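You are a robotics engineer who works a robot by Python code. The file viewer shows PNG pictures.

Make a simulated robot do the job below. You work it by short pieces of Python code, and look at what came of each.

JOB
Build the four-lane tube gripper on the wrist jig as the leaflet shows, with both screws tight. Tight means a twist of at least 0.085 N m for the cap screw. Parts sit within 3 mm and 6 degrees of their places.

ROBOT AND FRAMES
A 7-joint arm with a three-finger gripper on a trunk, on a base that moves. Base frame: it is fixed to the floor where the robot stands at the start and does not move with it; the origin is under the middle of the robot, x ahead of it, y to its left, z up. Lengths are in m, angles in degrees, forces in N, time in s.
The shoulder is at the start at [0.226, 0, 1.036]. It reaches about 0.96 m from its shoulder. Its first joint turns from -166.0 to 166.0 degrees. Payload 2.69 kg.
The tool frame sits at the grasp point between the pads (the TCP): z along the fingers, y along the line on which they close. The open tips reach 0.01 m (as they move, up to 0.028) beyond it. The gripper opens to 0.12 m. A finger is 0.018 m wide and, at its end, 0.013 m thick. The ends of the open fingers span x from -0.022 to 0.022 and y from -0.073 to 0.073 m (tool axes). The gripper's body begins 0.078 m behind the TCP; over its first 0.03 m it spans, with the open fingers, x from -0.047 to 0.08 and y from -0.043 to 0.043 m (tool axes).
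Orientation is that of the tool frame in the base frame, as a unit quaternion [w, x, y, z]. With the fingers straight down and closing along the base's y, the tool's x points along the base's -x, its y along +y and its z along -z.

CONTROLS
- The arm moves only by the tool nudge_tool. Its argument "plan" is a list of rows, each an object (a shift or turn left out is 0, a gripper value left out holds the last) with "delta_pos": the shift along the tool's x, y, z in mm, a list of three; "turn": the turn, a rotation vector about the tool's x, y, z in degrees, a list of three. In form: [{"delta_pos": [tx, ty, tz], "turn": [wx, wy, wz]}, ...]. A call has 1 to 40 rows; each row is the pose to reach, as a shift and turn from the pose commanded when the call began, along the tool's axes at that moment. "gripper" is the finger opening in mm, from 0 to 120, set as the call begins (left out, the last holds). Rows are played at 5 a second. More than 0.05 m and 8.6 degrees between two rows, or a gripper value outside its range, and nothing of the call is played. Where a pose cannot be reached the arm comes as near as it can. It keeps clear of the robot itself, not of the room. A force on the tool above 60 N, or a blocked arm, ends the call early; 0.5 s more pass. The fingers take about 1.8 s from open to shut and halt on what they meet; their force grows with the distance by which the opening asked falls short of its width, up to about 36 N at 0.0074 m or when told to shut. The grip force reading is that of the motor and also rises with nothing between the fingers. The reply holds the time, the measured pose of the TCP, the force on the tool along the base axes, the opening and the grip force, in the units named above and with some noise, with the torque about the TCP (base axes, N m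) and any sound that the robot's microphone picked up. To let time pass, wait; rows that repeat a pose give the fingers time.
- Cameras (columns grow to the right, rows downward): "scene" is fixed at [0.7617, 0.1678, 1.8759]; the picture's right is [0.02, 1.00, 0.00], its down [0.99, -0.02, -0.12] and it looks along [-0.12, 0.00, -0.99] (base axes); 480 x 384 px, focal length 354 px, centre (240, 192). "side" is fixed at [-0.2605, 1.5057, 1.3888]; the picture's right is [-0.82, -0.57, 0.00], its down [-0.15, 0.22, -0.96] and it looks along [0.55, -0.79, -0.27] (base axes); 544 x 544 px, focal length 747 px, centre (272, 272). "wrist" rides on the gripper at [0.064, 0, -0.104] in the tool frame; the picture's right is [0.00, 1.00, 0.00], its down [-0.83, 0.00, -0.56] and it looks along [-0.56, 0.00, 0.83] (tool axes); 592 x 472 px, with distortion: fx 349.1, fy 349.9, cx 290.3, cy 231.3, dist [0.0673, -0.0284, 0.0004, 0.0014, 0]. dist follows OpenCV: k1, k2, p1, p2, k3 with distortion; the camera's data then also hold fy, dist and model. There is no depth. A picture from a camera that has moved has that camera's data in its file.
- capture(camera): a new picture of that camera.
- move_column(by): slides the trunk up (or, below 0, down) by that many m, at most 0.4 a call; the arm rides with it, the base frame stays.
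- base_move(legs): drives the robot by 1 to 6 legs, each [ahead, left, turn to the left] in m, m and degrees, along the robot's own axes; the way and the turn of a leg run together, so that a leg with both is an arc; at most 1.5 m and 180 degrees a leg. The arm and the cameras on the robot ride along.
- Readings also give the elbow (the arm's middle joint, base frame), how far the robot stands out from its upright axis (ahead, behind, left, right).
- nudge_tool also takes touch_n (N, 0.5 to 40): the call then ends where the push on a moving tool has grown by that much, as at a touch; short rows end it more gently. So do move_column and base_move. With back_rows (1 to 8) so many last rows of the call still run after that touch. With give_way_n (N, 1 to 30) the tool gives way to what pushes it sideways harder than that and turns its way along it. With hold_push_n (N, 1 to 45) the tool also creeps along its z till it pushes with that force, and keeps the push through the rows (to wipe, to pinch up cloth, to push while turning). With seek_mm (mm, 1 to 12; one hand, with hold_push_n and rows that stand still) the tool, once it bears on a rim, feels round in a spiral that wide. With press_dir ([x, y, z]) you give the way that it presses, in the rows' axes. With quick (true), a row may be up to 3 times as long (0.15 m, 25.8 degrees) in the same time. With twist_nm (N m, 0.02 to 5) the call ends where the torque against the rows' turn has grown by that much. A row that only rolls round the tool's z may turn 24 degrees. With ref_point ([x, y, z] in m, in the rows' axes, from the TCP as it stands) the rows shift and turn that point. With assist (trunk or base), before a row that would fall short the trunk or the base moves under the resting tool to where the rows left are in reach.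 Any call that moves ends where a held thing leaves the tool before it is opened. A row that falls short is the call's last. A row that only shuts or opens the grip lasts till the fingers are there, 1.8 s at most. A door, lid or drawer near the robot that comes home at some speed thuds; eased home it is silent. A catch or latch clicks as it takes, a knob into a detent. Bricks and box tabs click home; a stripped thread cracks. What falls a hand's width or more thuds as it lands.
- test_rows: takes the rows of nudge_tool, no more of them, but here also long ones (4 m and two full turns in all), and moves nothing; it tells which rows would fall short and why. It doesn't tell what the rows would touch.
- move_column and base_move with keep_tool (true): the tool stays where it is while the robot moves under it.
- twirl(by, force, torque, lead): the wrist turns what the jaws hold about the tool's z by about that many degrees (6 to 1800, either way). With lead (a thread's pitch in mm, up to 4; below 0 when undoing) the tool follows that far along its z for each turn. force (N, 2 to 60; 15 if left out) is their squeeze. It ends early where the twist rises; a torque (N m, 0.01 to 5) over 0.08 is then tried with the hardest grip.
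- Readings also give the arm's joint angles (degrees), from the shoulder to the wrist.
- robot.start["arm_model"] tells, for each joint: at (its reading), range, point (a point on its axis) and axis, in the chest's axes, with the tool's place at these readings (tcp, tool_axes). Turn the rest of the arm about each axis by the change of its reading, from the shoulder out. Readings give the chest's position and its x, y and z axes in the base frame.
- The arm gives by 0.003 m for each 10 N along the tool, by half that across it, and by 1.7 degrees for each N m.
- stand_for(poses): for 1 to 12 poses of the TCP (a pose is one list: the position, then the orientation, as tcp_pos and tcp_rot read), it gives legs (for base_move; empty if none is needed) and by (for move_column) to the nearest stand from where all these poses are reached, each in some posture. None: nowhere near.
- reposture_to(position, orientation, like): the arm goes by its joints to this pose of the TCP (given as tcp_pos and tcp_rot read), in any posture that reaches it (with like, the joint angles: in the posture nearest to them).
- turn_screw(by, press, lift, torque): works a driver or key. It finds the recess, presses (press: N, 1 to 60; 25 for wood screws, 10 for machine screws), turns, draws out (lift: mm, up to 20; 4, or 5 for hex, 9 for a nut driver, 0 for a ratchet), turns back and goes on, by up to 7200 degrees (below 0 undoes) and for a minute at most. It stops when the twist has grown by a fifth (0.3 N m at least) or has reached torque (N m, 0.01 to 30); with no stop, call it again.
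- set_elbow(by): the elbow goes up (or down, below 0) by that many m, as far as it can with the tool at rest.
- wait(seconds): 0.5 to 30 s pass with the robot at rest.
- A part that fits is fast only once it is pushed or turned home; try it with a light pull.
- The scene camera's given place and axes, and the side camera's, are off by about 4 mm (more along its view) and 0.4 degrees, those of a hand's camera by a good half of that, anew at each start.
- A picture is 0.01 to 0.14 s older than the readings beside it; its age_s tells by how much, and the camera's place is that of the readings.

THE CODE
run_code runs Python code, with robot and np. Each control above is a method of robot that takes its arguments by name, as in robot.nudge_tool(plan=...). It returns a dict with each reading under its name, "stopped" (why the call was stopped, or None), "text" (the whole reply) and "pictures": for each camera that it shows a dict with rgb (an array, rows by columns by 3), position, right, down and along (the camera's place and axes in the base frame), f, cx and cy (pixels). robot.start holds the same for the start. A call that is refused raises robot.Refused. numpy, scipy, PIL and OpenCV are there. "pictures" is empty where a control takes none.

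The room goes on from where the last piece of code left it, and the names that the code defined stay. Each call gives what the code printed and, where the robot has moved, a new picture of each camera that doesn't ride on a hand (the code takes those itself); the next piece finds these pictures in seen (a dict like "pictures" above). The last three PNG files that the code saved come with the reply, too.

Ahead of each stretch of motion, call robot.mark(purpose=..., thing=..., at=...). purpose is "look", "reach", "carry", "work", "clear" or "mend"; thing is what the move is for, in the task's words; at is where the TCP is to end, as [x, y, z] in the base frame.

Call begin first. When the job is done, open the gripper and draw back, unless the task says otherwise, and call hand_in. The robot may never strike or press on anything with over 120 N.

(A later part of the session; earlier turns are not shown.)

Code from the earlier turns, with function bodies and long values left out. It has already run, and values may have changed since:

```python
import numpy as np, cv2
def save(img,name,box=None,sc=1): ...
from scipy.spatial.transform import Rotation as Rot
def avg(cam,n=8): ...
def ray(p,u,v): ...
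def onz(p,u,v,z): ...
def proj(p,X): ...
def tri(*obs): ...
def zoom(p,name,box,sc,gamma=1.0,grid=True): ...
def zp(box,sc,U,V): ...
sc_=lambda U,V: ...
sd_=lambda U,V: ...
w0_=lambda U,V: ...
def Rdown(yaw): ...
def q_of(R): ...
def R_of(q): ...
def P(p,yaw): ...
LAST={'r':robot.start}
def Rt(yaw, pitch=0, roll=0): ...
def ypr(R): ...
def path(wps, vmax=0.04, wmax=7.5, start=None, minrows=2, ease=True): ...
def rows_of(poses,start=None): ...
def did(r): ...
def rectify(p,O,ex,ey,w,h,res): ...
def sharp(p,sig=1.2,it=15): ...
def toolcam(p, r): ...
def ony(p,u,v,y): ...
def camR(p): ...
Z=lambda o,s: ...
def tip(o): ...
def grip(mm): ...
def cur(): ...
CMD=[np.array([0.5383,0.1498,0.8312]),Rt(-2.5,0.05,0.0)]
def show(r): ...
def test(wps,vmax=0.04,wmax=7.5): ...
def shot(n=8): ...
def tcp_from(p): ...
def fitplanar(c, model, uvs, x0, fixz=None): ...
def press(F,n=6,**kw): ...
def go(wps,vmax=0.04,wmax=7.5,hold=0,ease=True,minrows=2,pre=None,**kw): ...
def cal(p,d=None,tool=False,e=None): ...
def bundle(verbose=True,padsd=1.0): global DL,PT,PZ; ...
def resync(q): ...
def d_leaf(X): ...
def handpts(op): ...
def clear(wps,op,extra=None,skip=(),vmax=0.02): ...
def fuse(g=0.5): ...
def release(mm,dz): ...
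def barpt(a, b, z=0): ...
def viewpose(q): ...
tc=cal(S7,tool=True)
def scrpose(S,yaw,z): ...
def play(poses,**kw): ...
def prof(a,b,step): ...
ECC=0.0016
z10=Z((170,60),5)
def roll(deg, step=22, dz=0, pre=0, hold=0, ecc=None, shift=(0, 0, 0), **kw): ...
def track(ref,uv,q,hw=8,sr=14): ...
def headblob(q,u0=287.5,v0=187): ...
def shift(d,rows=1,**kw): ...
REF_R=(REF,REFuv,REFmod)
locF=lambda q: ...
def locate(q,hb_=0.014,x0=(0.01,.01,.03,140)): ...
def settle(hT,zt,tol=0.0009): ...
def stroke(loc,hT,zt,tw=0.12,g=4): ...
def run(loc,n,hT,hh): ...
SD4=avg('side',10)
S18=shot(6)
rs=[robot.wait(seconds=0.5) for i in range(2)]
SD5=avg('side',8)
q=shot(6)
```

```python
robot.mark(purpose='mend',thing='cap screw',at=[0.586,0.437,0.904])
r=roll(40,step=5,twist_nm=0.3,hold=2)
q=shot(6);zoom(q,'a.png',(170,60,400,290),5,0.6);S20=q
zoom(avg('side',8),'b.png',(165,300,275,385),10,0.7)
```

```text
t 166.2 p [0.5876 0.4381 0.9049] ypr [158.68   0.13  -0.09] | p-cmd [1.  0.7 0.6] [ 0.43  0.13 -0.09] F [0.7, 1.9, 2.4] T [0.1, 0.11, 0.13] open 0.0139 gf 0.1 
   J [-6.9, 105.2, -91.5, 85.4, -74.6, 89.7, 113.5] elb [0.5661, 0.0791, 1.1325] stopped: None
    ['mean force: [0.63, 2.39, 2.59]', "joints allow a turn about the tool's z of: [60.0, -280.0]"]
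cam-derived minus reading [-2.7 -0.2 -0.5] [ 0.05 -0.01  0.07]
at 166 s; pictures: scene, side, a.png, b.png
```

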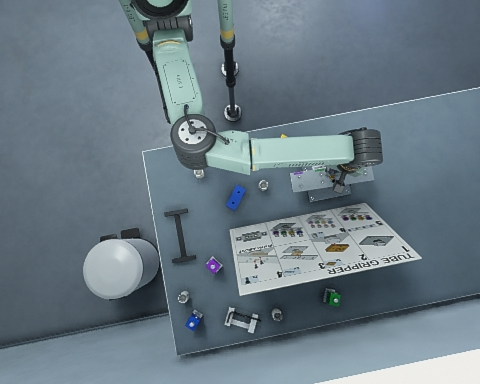

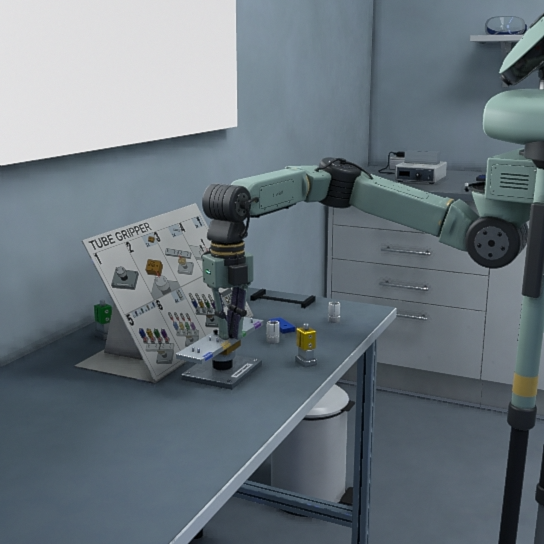

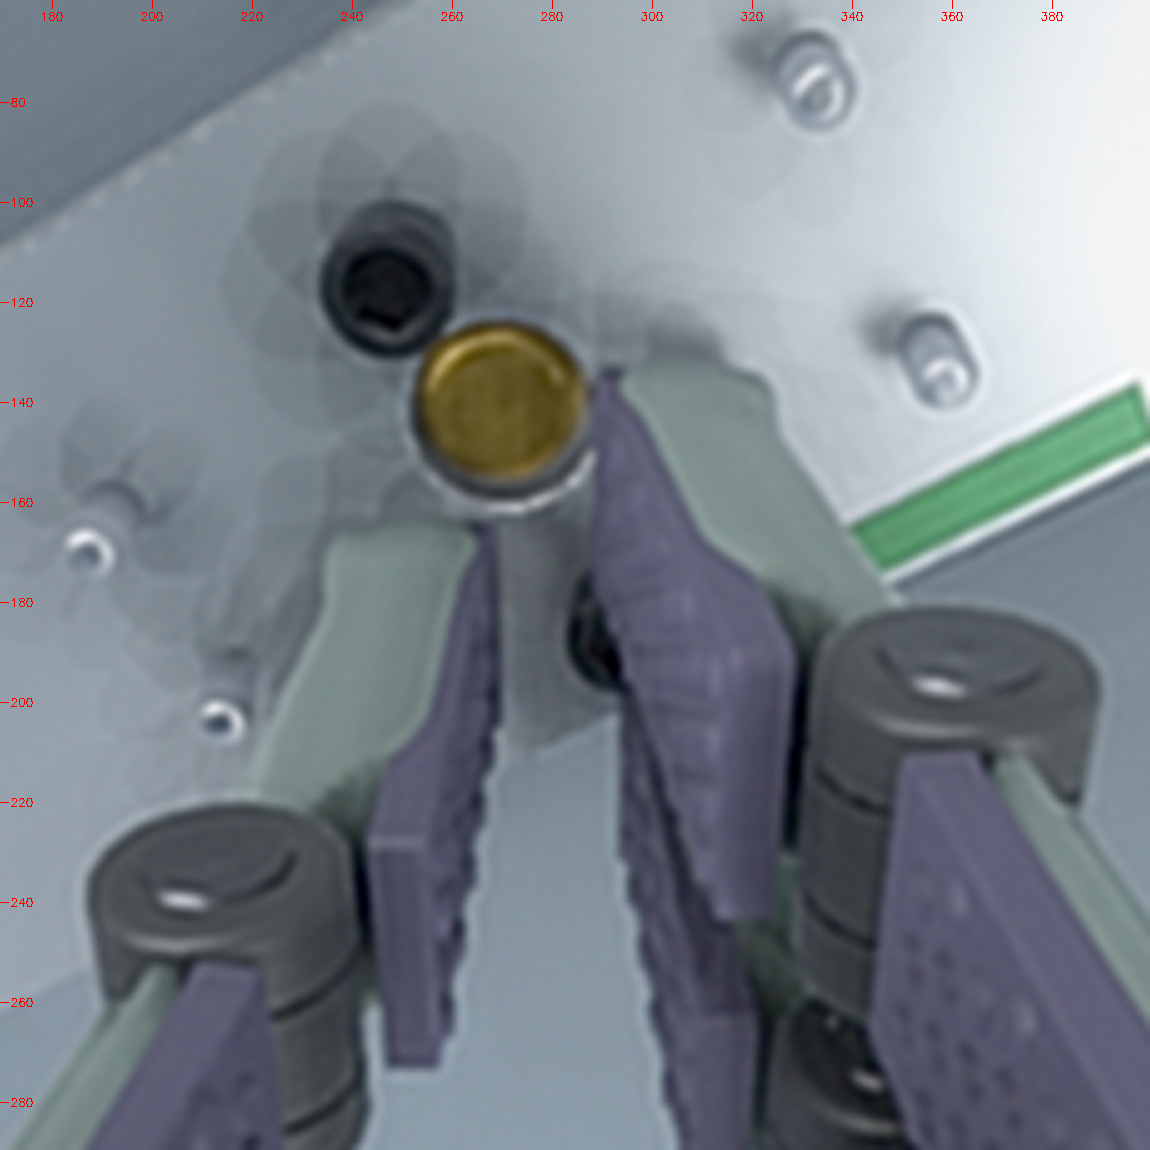

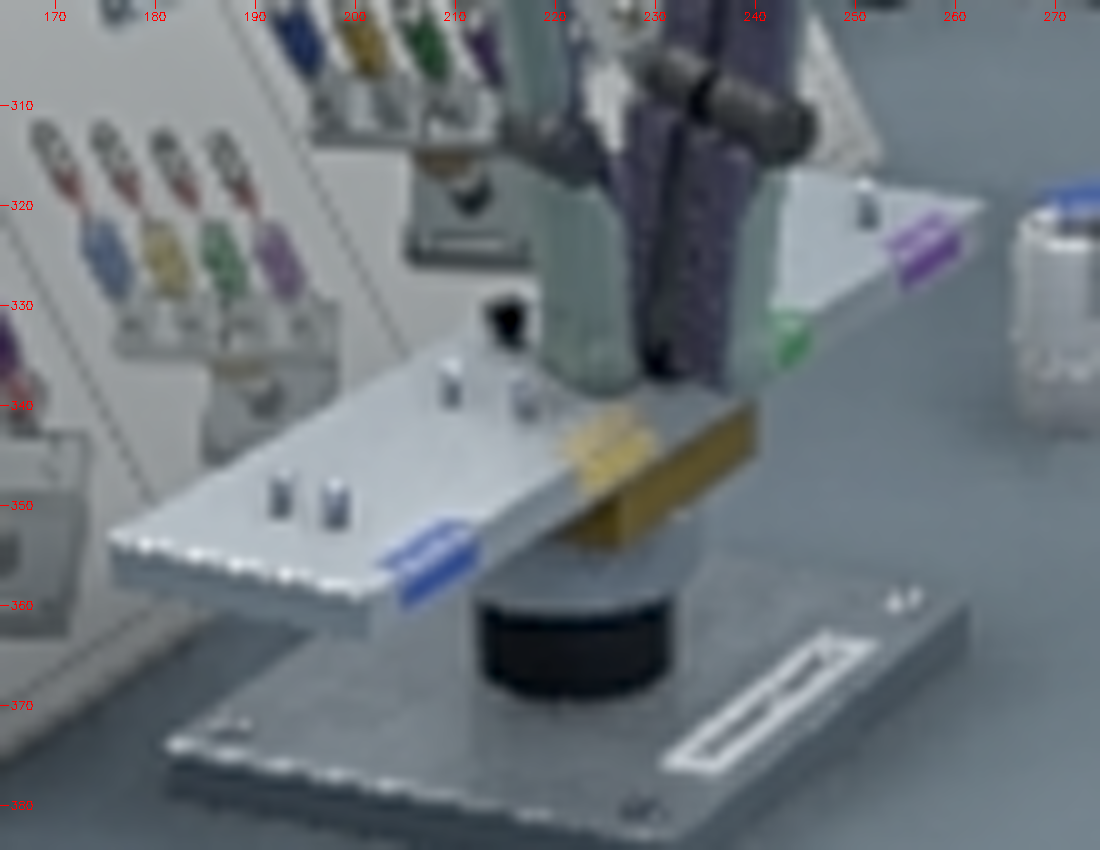

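```python
print(LAST['yaw'],CMD[0])
r=roll(25,step=5,pre=1,shift=(0,0,-0.0015),gripper=24,twist_nm=0.3,hold=2)
q=shot(6);zoom(q,'a.png',(170,60,400,290),5,0.6);S21=q
zoom(avg('side',8),'b.png',(165,300,275,385),10,0.7)
```

```text
-201.74263909320723 [0.5866 0.4374 0.9043]
t 169.1 p [0.5889 0.4362 0.9043] ypr [133.23  -0.38  -0.29] | p-cmd [ 1.7 -0.8 -1.5] [-0.03 -0.38 -0.29] F [-0.3, 0.8, -0.3] T [0.03, 0.01, 0.04] open 0.0241 gf 0.1 
   J [-6.7, 106.7, -92.7, 85.9, -73.5, 88.6, 138.8] elb [0.5646, 0.073, 1.1395] stopped: None
    ['mean force: [-0.2, -0.09, -0.09]', "joints allow a turn about the tool's z of: [40.0, -310.0]"]
cam-derived minus reading [-2.7 -0.2  0.4] [0.17 0.09 0.13]
at 169 s; pictures: scene, side, a.png, b.png
```

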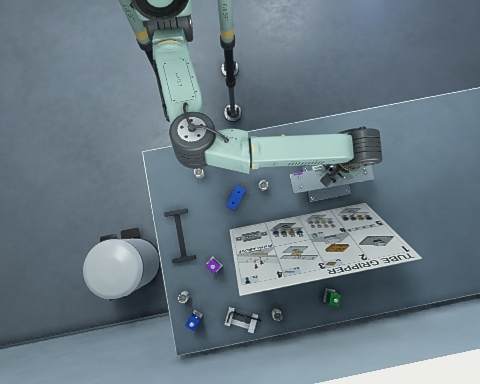

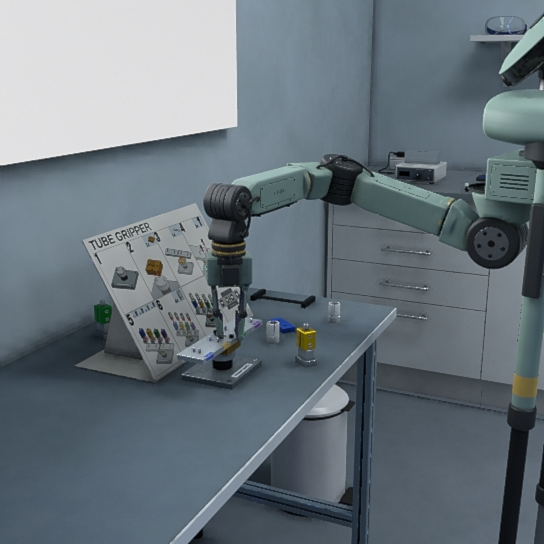

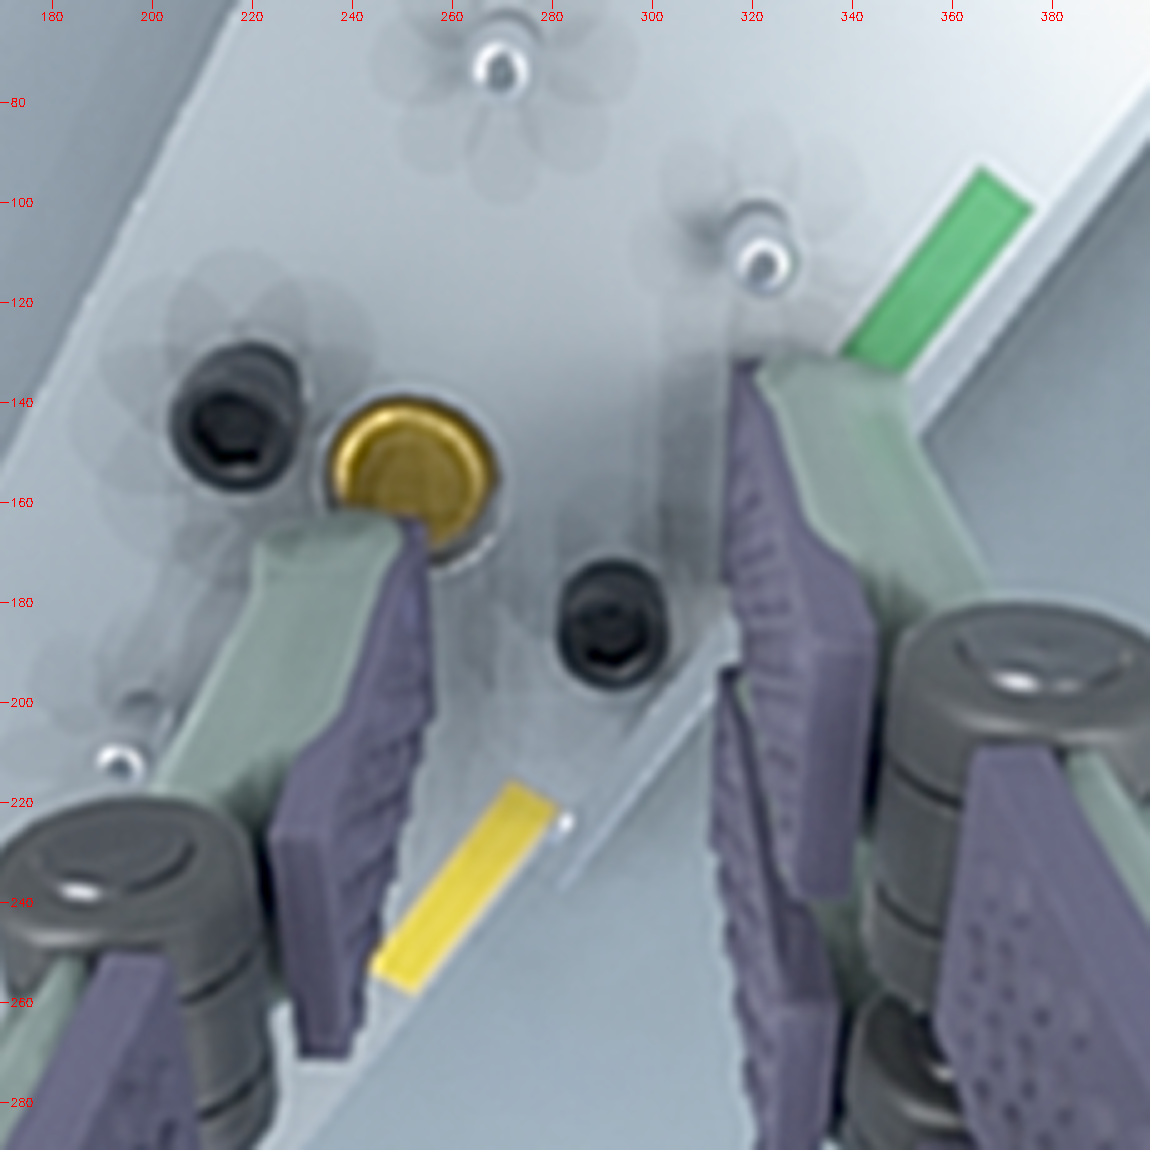

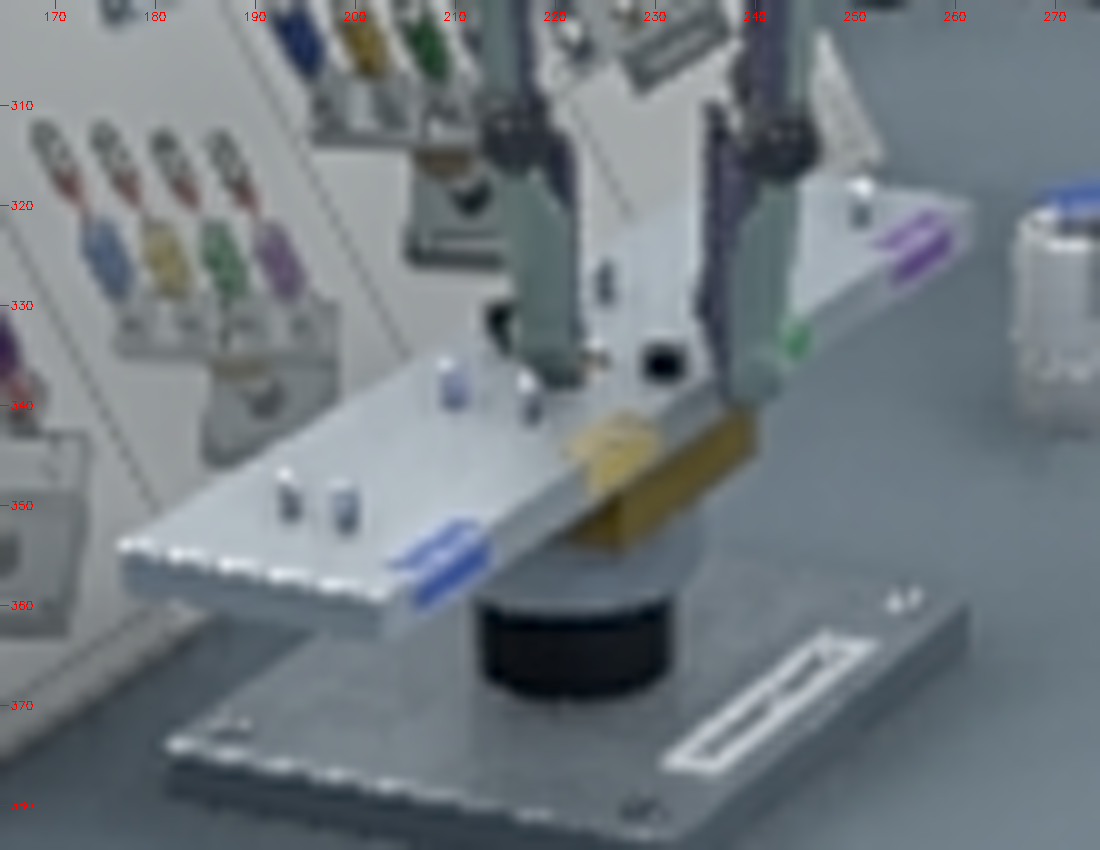

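```python
m=[(-.0316,.0111,-.008),(-.0316,-.0111,-.008),(-0.0446,-0.0216,0),(-0.0446,-0.027,0),(0.0181,-0.0216,0),(0.0441,-0.0216,0),(0.0441,-0.027,0),(.0316,.0086,-.008)]
x,e=fitplanar(tc,m,[z10(*a) for a in [(501,72),(763,264),(981,166),(1035,207),(512,779),(369,969),(413,996),(119,766)]],[0.01,-.015,.03,-145]);print(x,e,LAST['yaw']+180-x[3]+360*0)
Rz_=Rot.from_euler('z',x[3],degrees=True)
hF=x[:3]+Rz_.apply([0,-.02,0]);hR=x[:3]+Rz_.apply([0,.014,0]);print(hF,hR)
for hh in (0.005,0.006,0.009,0.010): print(hh,proj(tc,[hF-[0,0,hh],hR-[0,0,hh]]).ravel())
print(z10(611,637),z10(233,434))
assert e<0.9
def hop(d,deg,zend,up=0.012,**kw):
    # lift, cross to another screw (d: its foot in the tool frame), roll, and come down
    e_=np.array([0,ECC,0]);dxy=np.array([d[0],d[1]-ECC,0]);dz=d[2]-zend
    T=[np.array([0,0,-up*0.7]),dxy*0.3+[0,0,-up],dxy*0.8+[0,0,-up],dxy+[0,0,-up]]
    rows=[{'turn':[0,0,0],'delta_pos':[float(b) for b in 1000*t_]} for t_ in T]
    rows+=[{'turn':[0,0,float(a)],'delta_pos':[float(b) for b in 1000*T[-1]]} for a in prof(0,deg,23)]
    rows+=[{'turn':[0,0,float(deg)],'delta_pos':[float(b) for b in 1000*(dxy+[0,0,z_])]} for z_ in ((dz-up)/2,dz)]
    p0,R0=CMD;r=robot.nudge_tool(plan=rows,ref_point=[0,ECC,0],**kw);LAST['r']=r
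    R=R0@Rot.from_euler('z',deg,degrees=True).as_matrix()
    CMD[:]=[p0+R0@(e_+dxy+[0,0,dz])-R@e_,R];LAST['yaw']-=deg
    return did(r)
robot.mark(purpose='reach',thing='cap screw',at=[0.619,0.439,0.906])
r=hop(hR,LAST['yaw']-60,0.0335,gripper=13)
REF,REFuv,REFmod=REF_R
S22=shot(6);zoom(S22,'a.png',(170,60,400,290),5,0.6)
```

```text
[   0.0104   -0.0135    0.0299 -145.984 ] 0.28036534117250395 99.24137508338379
[-0.0008  0.0031  0.0299] [ 0.0182 -0.0251  0.0299]
0.005 [292.1049 188.4586 218.4748 142.5422]
0.006 [292.1122 189.5681 218.0238 143.4619]
0.009 [292.1347 192.9741 216.636  146.2905]
0.01 [292.1423 194.1361 216.1614 147.2574]
[291.7 186.9] [216.1 146.3]
t 173.4 p [0.6197 0.4391 0.9087] ypr [60.    0.2  -0.11] | p-cmd [ 0.4 -1.  -0.7] [ 0.    0.2  -0.11] F [1.0, -0.6, 0.2] T [0.01, 0.01, -0.01] open 0.0128 gf 0.2 
   J [-8.1, 96.9, -82.3, 79.5, -84.8, 98.7, -151.6] elb [0.5716, 0.0851, 1.0872] stopped: None
    ["joints allow a turn about the tool's z of: [330.0, -20.0]"]
cam-derived minus reading [-2.1  0.8 -1.3] [ 0.2  -0.19  0.02]
at 173 s; pictures: scene, side, a.png
```

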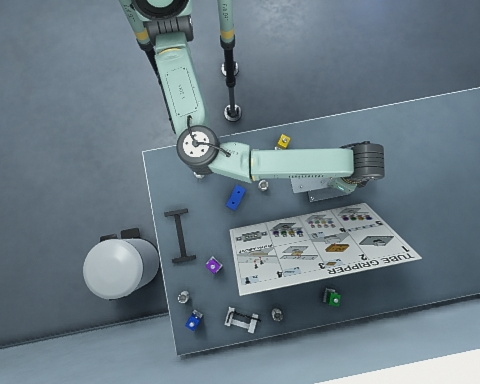

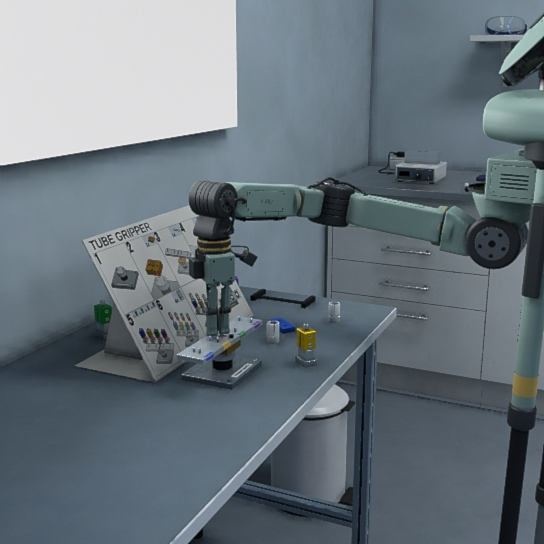

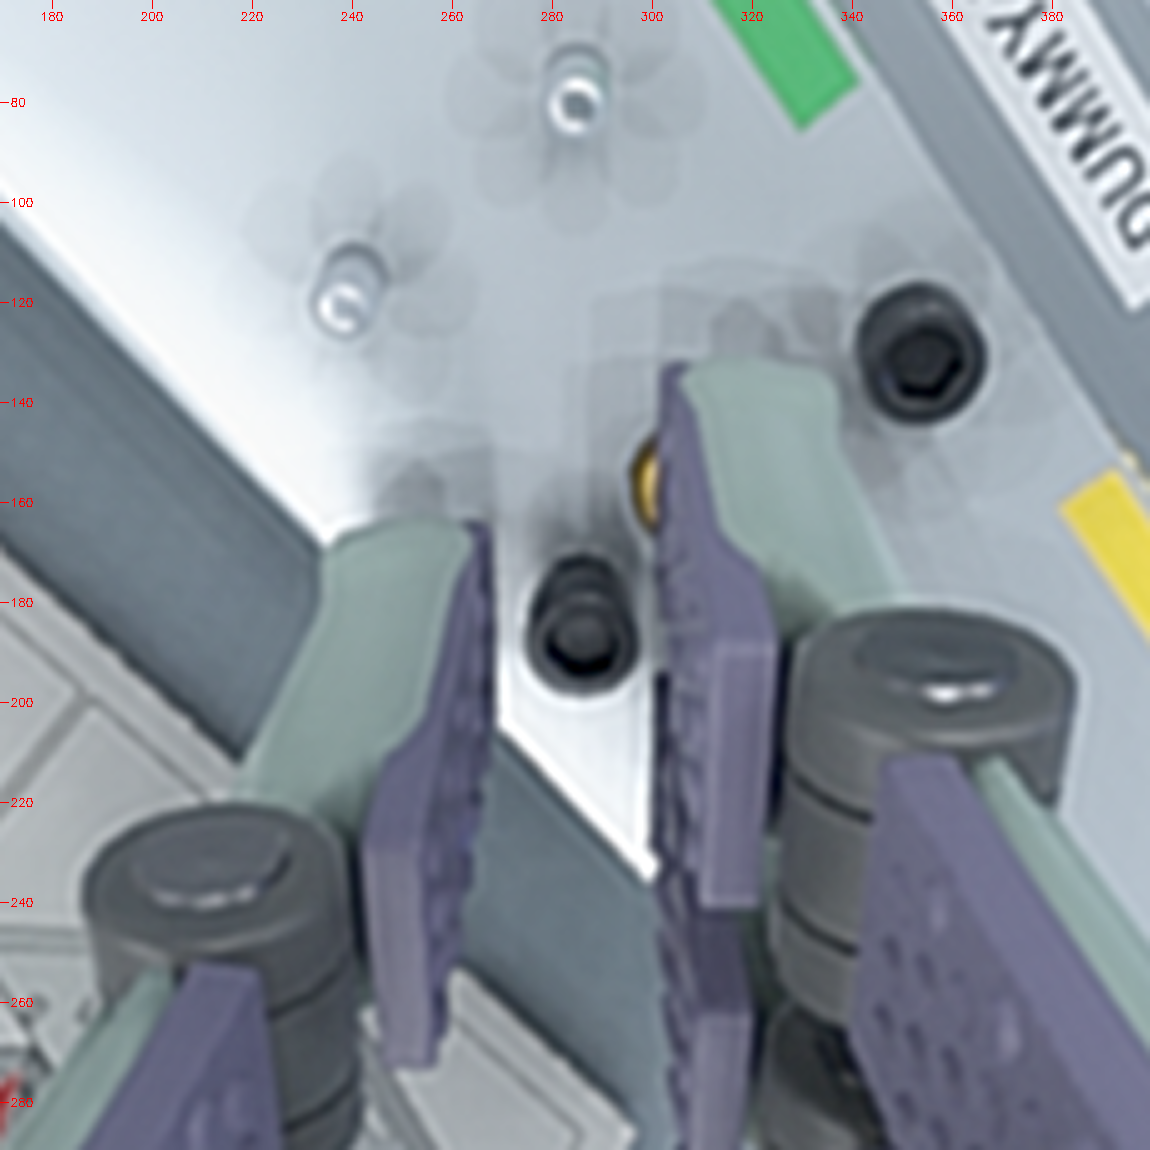

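```python
REF,REFuv,REFmod=REF_R[0],REF_R[1][1:],REF_R[2][1:]
locR=lambda q:locate(q,0.014,(.01,.01,.03,140))
hT,hh=locR(S22)
def stroke(loc,hT,zt,tw=0.12,g=5):
    dz=0.0005 if hT[2]>0.0297 else 0.0002
    r=roll(310,step=20,pre=3,gripper=g,twist_nm=tw,hold=1,dz=dz)
    if r['stopped'] or r['opening']<0.0045: return None
    d=hT-np.array([0,ECC,zt+dz]);d[:2]*=0.6;d[2]*=0.8
    d=Rot.from_euler('z',-310,degrees=True).apply(d)
    r=roll(-310,step=23,pre=2,shift=d,gripper=11.5,twist_nm=0.15)
    if r['stopped']: return None
    q=shot(4);LAST['q']=q;return loc(q)
robot.mark(purpose='work',thing='cap screw',at=[0.619,0.439,0.904])
o=run(locR,3,hT,hh)
zoom(shot(4),'a.png',(170,60,400,290),4,0.6)
```

```text
n 5 rms 0.41 hole in tool [ 0.0545  0.6839 32.2518] bar heading 99.20 far 198.8 left 274.5 head height 10.0
t 178.1 p [0.6204 0.4409 0.9087] ypr [109.47  -0.21  -0.29] | p-cmd [ 1.  -0.5 -0.2] [-0.53 -0.21 -0.29] F [3.4, -2.0, 0.9] T [-0.08, 0.01, 0.0] open 0.005 gf 29.3 
   J [-8.2, 106.0, -93.7, 79.1, -73.9, 89.6, 157.3] elb [0.5632, 0.0856, 1.1342] stopped: None
    ["joints allow a turn about the tool's z of: [20.0, -330.0]"]
t 182.2 p [0.6197 0.4388 0.9071] ypr [60.16  0.3  -0.17] | p-cmd [-0.  -1.  -1.3] [ 0.16  0.3  -0.17] F [-0.9, -0.7, 0.2] T [0.0, -0.01, 0.0] open 0.0119 gf 0.0 
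   J [-8.0, 96.7, -82.2, 79.7, -85.0, 98.8, -151.6] elb [0.5756, 0.086, 1.0831] stopped: None
    ["joints allow a turn about the tool's z of: [330.0, -20.0]"]
cam-derived minus reading [-1.   0.8 -0.6] [ 0.18 -0.03 -0.09]
n 5 rms 0.46 hole in tool [-0.3676  1.0284 31.74  ] bar heading 99.17 far 199.1 left 275.5 head height 9.0
t 187.1 p [0.6207 0.441  0.9072] ypr [109.79  -0.22  -0.29] | p-cmd [ 0.8 -0.1 -0.7] [-0.21 -0.22 -0.29] F [2.0, -0.1, 0.8] T [-0.02, 0.05, 0.03] open 0.0054 gf 28.8 
   J [-8.1, 105.8, -93.3, 78.9, -74.1, 90.0, 156.9] elb [0.5652, 0.0848, 1.1338] stopped: None
    ["joints allow a turn about the tool's z of: [20.0, -330.0]"]
t 191.2 p [0.6193 0.4401 0.9072] ypr [60.26  0.04 -0.16] | p-cmd [-0.8  0.3 -0.6] [ 0.26  0.04 -0.16] F [0.4, -0.1, -1.1] T [0.0, 0.01, 0.02] open 0.0118 gf 0.1 
   J [-8.2, 96.8, -81.9, 79.3, -85.0, 99.2, -151.8] elb [0.5717, 0.0861, 1.0831] stopped: None
    ["joints allow a turn about the tool's z of: [330.0, -20.0]"]
cam-derived minus reading [ 0.9  0.4 -0.7] [ 0.09 -0.11 -0.04]
n 5 rms 0.50 hole in tool [-0.2134  1.4251 31.4322] bar heading 98.97 far 198.4 left 276.9 head height 8.3
t 196.1 p [0.6214 0.4396 0.9064] ypr [109.63  -0.09  -0.07] | p-cmd [ 1.1 -1.5 -0.9] [-0.37 -0.09 -0.07] F [2.0, 0.1, 0.5] T [-0.07, -0.02, 0.0] open 0.0054 gf 31.5 
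   J [-8.1, 105.1, -92.7, 79.0, -74.9, 90.3, 157.2] elb [0.5678, 0.0854, 1.1297] stopped: None
    ["joints allow a turn about the tool's z of: [20.0, -330.0]"]
t 200.2 p [0.6197 0.4398 0.9053] ypr [60.26  0.04 -0.16] | p-cmd [-0.6 -0.1 -1.6] [ 0.26  0.04 -0.16] F [-0.4, -0.2, 0.2] T [0.03, 0.01, -0.02] open 0.0117 gf 0.1 
   J [-8.2, 96.4, -82.1, 79.4, -85.3, 99.0, -151.7] elb [0.5761, 0.0847, 1.0825] stopped: None
    ["joints allow a turn about the tool's z of: [330.0, -20.0]"]
cam-derived minus reading [-0.8 -1.2 -0.1] [ 0.02 -0.06  0.05]
n 5 rms 0.53 hole in tool [-0.2335  1.4399 30.9985] bar heading 98.92 far 198.1 left 277.0 head height 7.6
cam-derived minus reading [-0.8 -1.2 -0.1] [ 0.02 -0.06  0.05]
at 200 s; pictures: scene, side, a.png
```

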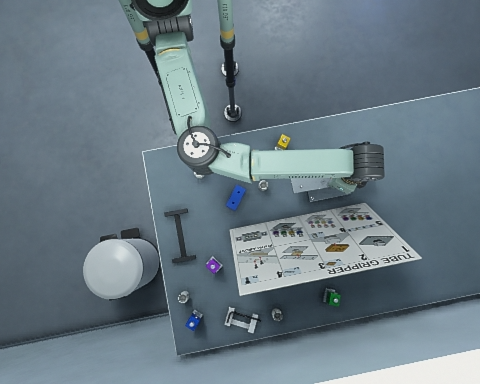

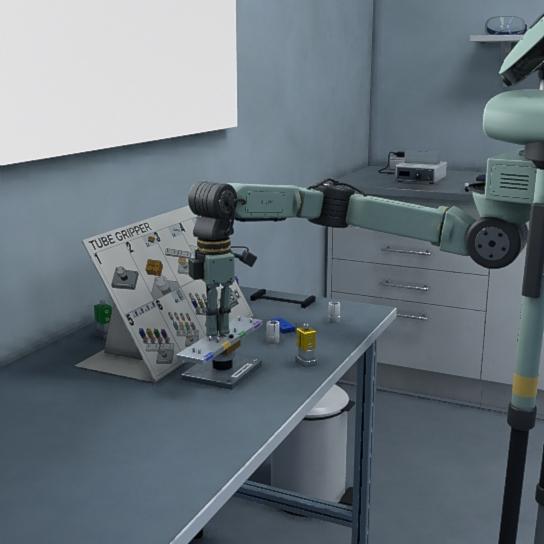

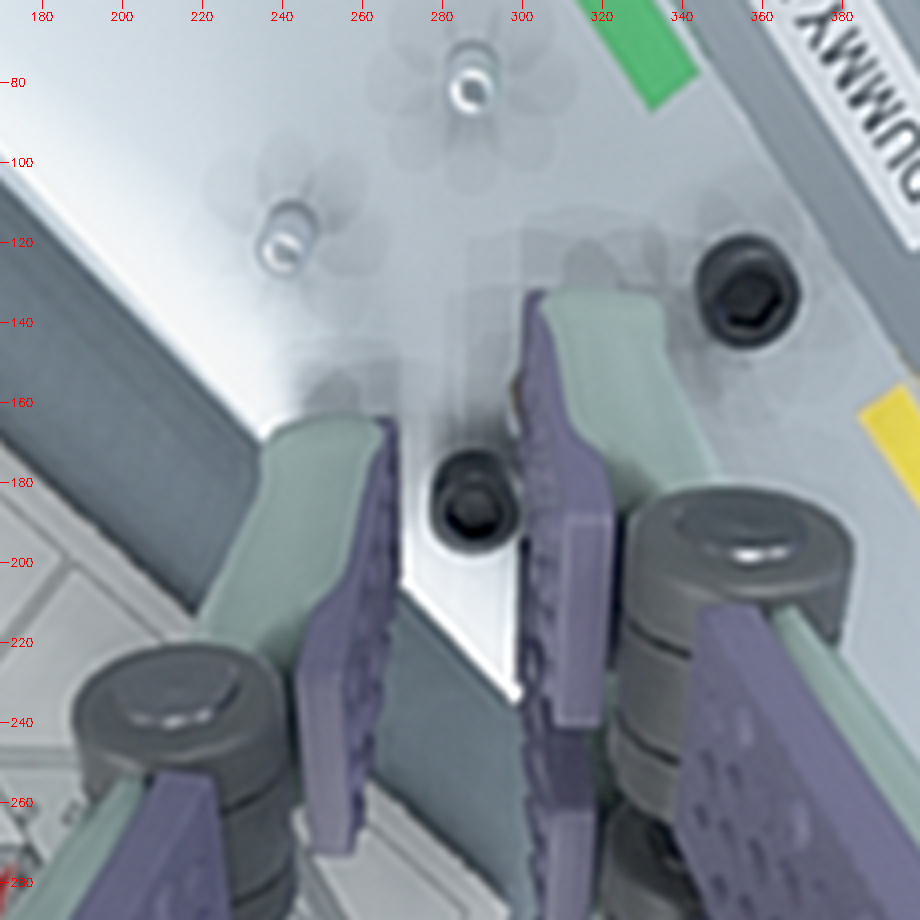

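```python
hT,hh=o
o=run(locR,4,hT,hh)
q=shot(6);zoom(q,'a.png',(170,60,400,290),4,0.6)
zoom(avg('side',8),'b.png',(165,300,275,385),10,0.7)
```

```text
t 205.0 p [0.6202 0.4414 0.9045] ypr [109.79  -0.35  -0.1 ] | p-cmd [-0.2  0.2 -1.9] [-0.21 -0.35 -0.1 ] F [1.0, 1.5, 0.2] T [0.01, 0.0, 0.02] open 0.005 gf 31.3 
   J [-8.2, 104.7, -92.3, 78.9, -75.4, 90.9, 157.1] elb [0.5645, 0.0865, 1.1259] stopped: None
    ["joints allow a turn about the tool's z of: [20.0, -330.0]"]
t 209.0 p [0.6204 0.439  0.9046] ypr [60.16  0.14 -0.21] | p-cmd [-0.1 -0.9 -1.2] [ 0.16  0.14 -0.21] F [0.0, 0.1, -1.0] T [0.0, 0.0, 0.01] open 0.0118 gf 0.0 
   J [-8.2, 96.4, -82.0, 79.3, -85.4, 99.0, -151.9] elb [0.5743, 0.0867, 1.0818] stopped: None
    ["joints allow a turn about the tool's z of: [330.0, -20.0]"]
cam-derived minus reading [-0.1  1.3 -0.2] [ 0.22 -0.08  0.05]
n 5 rms 0.46 hole in tool [ 0.3213  1.526  28.9369] bar heading 97.92 far 198.1 left 277.0 head height 6.6
t 213.2 p [0.6192 0.4416 0.9036] ypr [-156.1    -0.18    0.27] | p-cmd [ 0.8 -0.6  0. ] [-0.   -0.18  0.27] F [0.3, 1.0, 0.1] T [0.02, 0.04, -0.05] open 0.0053 gf 31.4 
   J [-8.3, 100.5, -87.4, 79.2, -80.5, 94.7, 64.1] elb [0.5728, 0.0862, 1.1057] stopped: stopped in row 16: the torque grew by the amount asked; the commanded pose is now the measured one
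    ["joints allow a turn about the tool's z of: [110.0, -230.0]", 'stopped in row 16: the torque grew by the amount asked; the commanded pose is now the measured one']
cam-derived minus reading [-3.3 -0.7  1. ] [ 0.21 -0.08 -0.01]
at 213 s; pictures: scene, side, a.png, b.png
```

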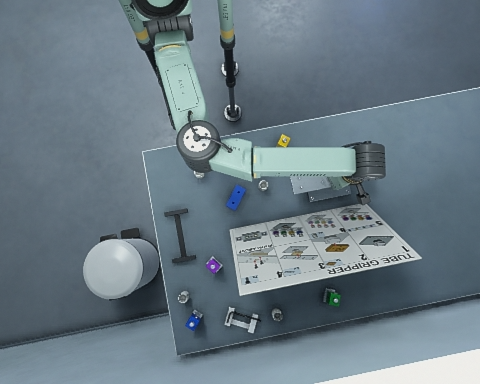

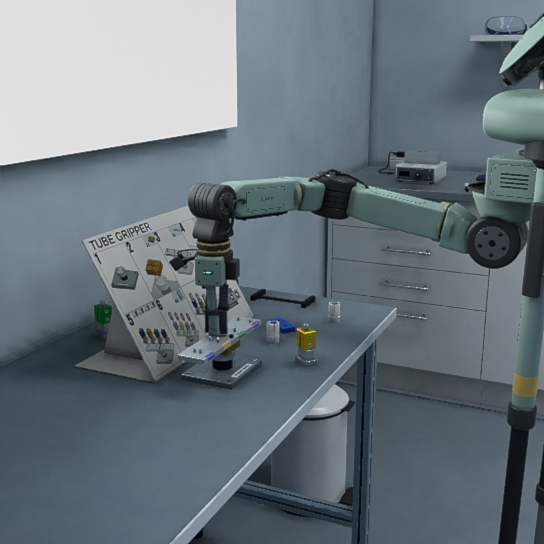

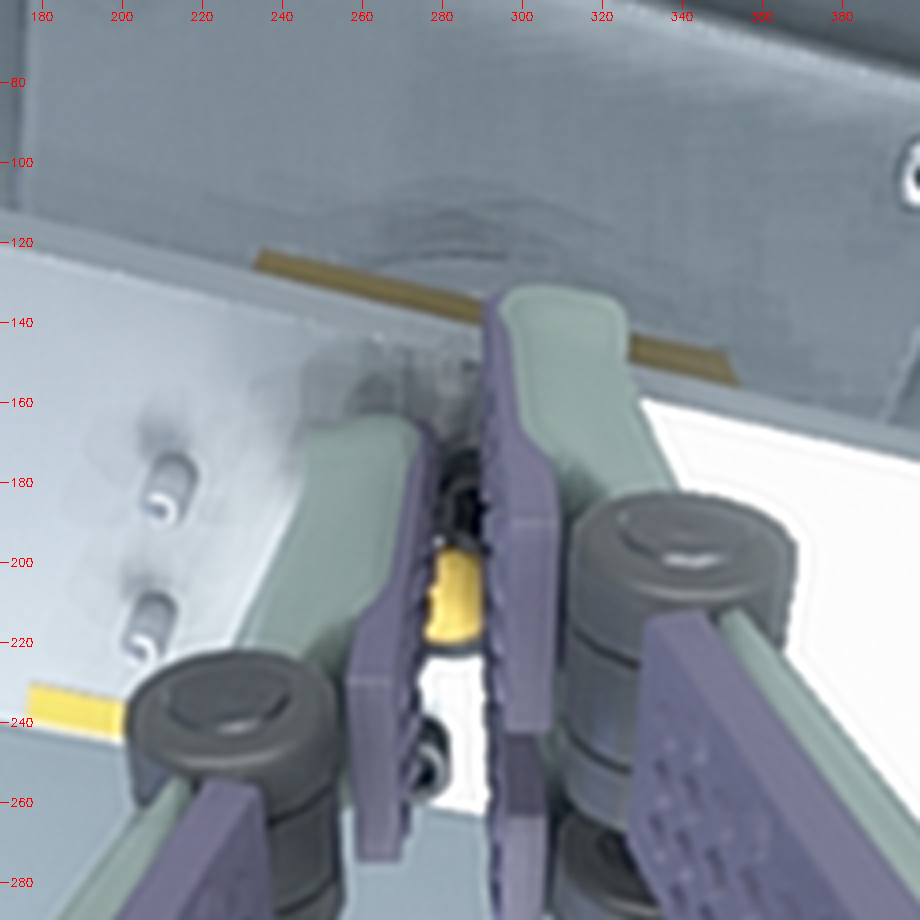

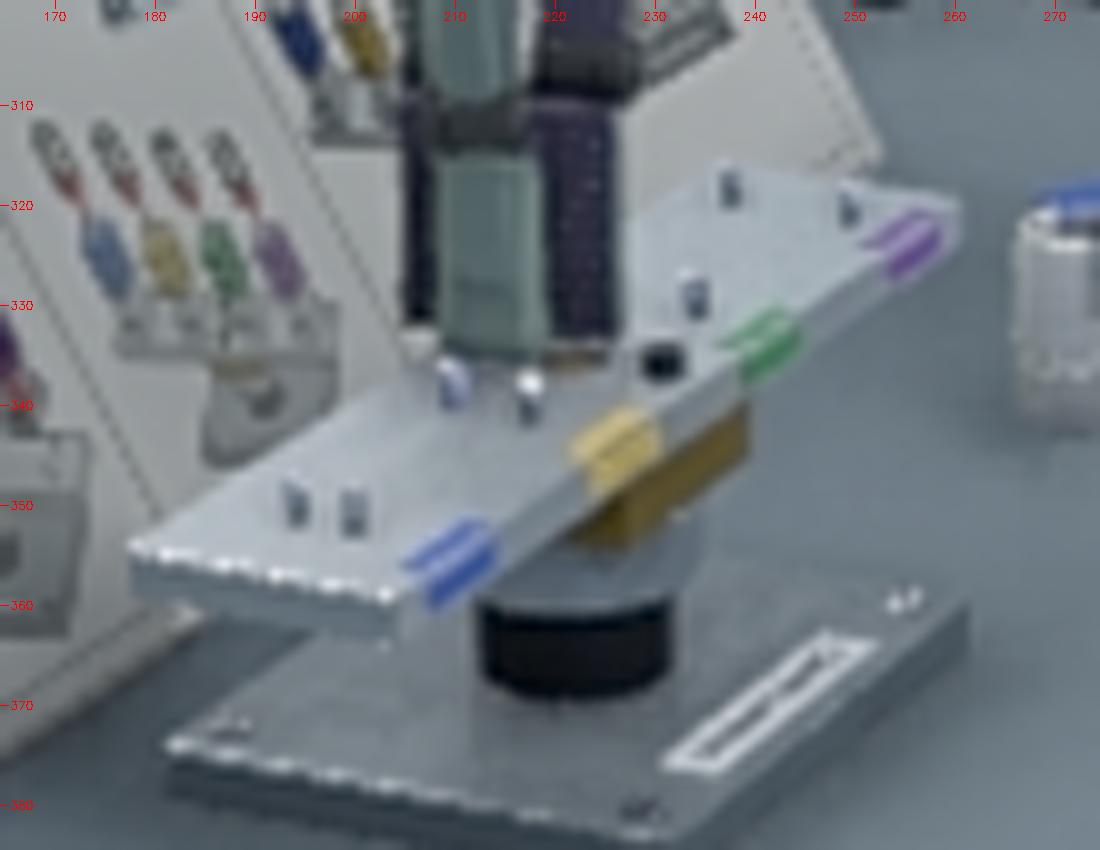

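```python
r=roll(90,step=5,twist_nm=0.15)
rs=[robot.wait(seconds=0.5) for i in range(1)];print([a['torque'] for a in rs])
q=shot(6);zoom(q,'a.png',(170,60,400,290),4,0.6)
zoom(avg('side',8),'b.png',(165,300,275,385),10,0.7)
```

```text
t 215.5 p [0.6191 0.4427 0.9043] ypr [-177.36    0.01    0.34] | p-cmd [0.1 0.4 0. ] [-0.    0.01  0.34] F [0.3, -0.4, 0.2] T [0.01, 0.03, 0.02] open 0.0053 gf 31.2 
   J [-8.4, 101.4, -88.4, 78.8, -79.1, 94.0, 85.1] elb [0.5707, 0.0878, 1.11] stopped: stopped in row 6: the torque grew by the amount asked; the commanded pose is now the measured one
    ["joints allow a turn about the tool's z of: [90.0, -250.0]", 'stopped in row 6: the torque grew by the amount asked; the commanded pose is now the measured one']
[[-0.01, 0.05, -0.01]]
cam-derived minus reading [-1.8 -0.5  1. ] [ 0.13  0.04 -0.1 ]
at 216 s; pictures: scene, side, a.png, b.png
```

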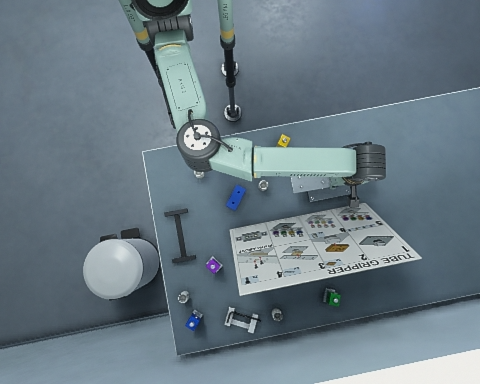

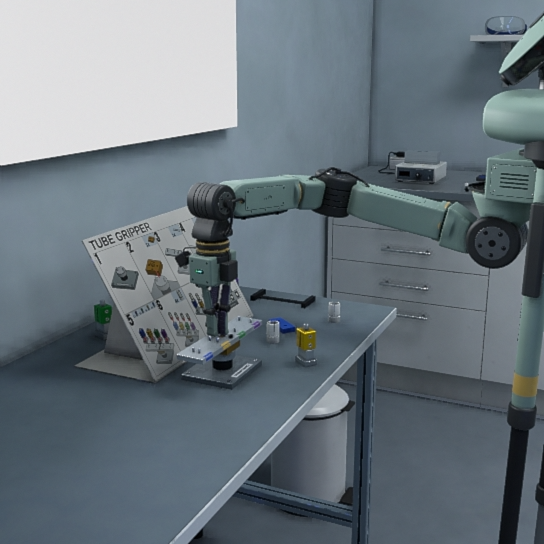

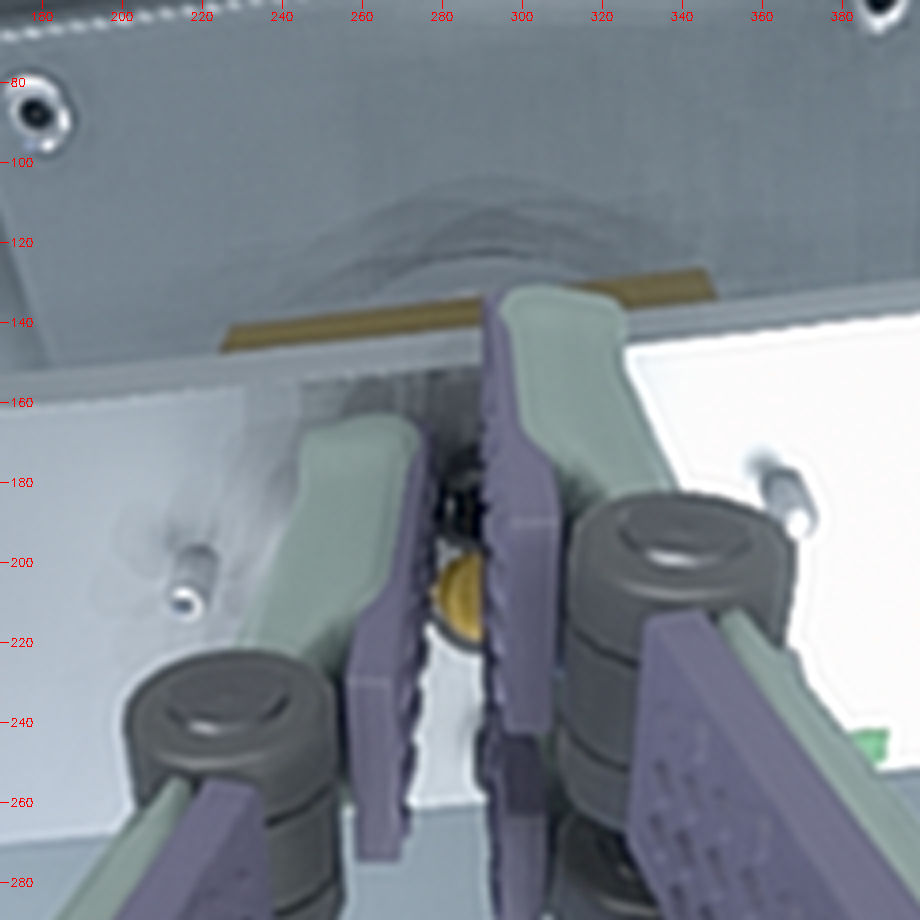

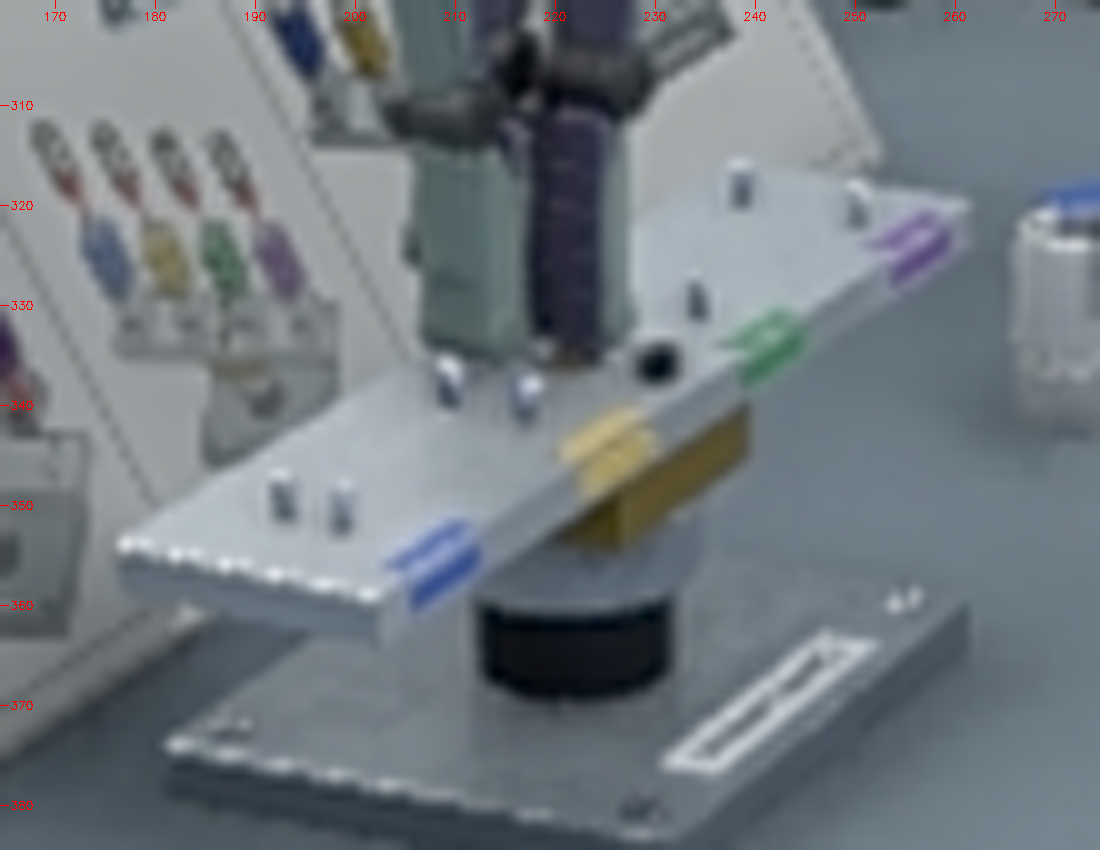

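```python
r=roll(14,step=2,twist_nm=0.28)
rs=[robot.wait(seconds=0.5) for i in range(2)];print([a['torque'] for a in rs])
q=shot(6);zoom(q,'a.png',(170,60,400,290),4,0.6)
zoom(avg('side',8),'b.png',(165,300,275,385),10,0.7)
```

```text
t 218.6 p [0.6195 0.4416 0.9061] ypr [169.33   0.09   0.24] | p-cmd [ 0.1 -0.7  1.8] [0.7  0.09 0.24] F [-0.4, 0.4, -5.7] T [0.06, -0.03, 0.13] open 0.0053 gf 31.2 
   J [-8.2, 102.1, -89.1, 78.8, -78.2, 93.4, 98.2] elb [0.5696, 0.088, 1.1132] stopped: None
    ["joints allow a turn about the tool's z of: [70.0, -270.0]"]
[[0.11, 0.01, 0.05], [0.06, -0.01, 0.05]]
cam-derived minus reading [-1.2  0.3 -0.3] [-0.15 -0.03 -0.05]
at 220 s; pictures: scene, side, a.png, b.png
```

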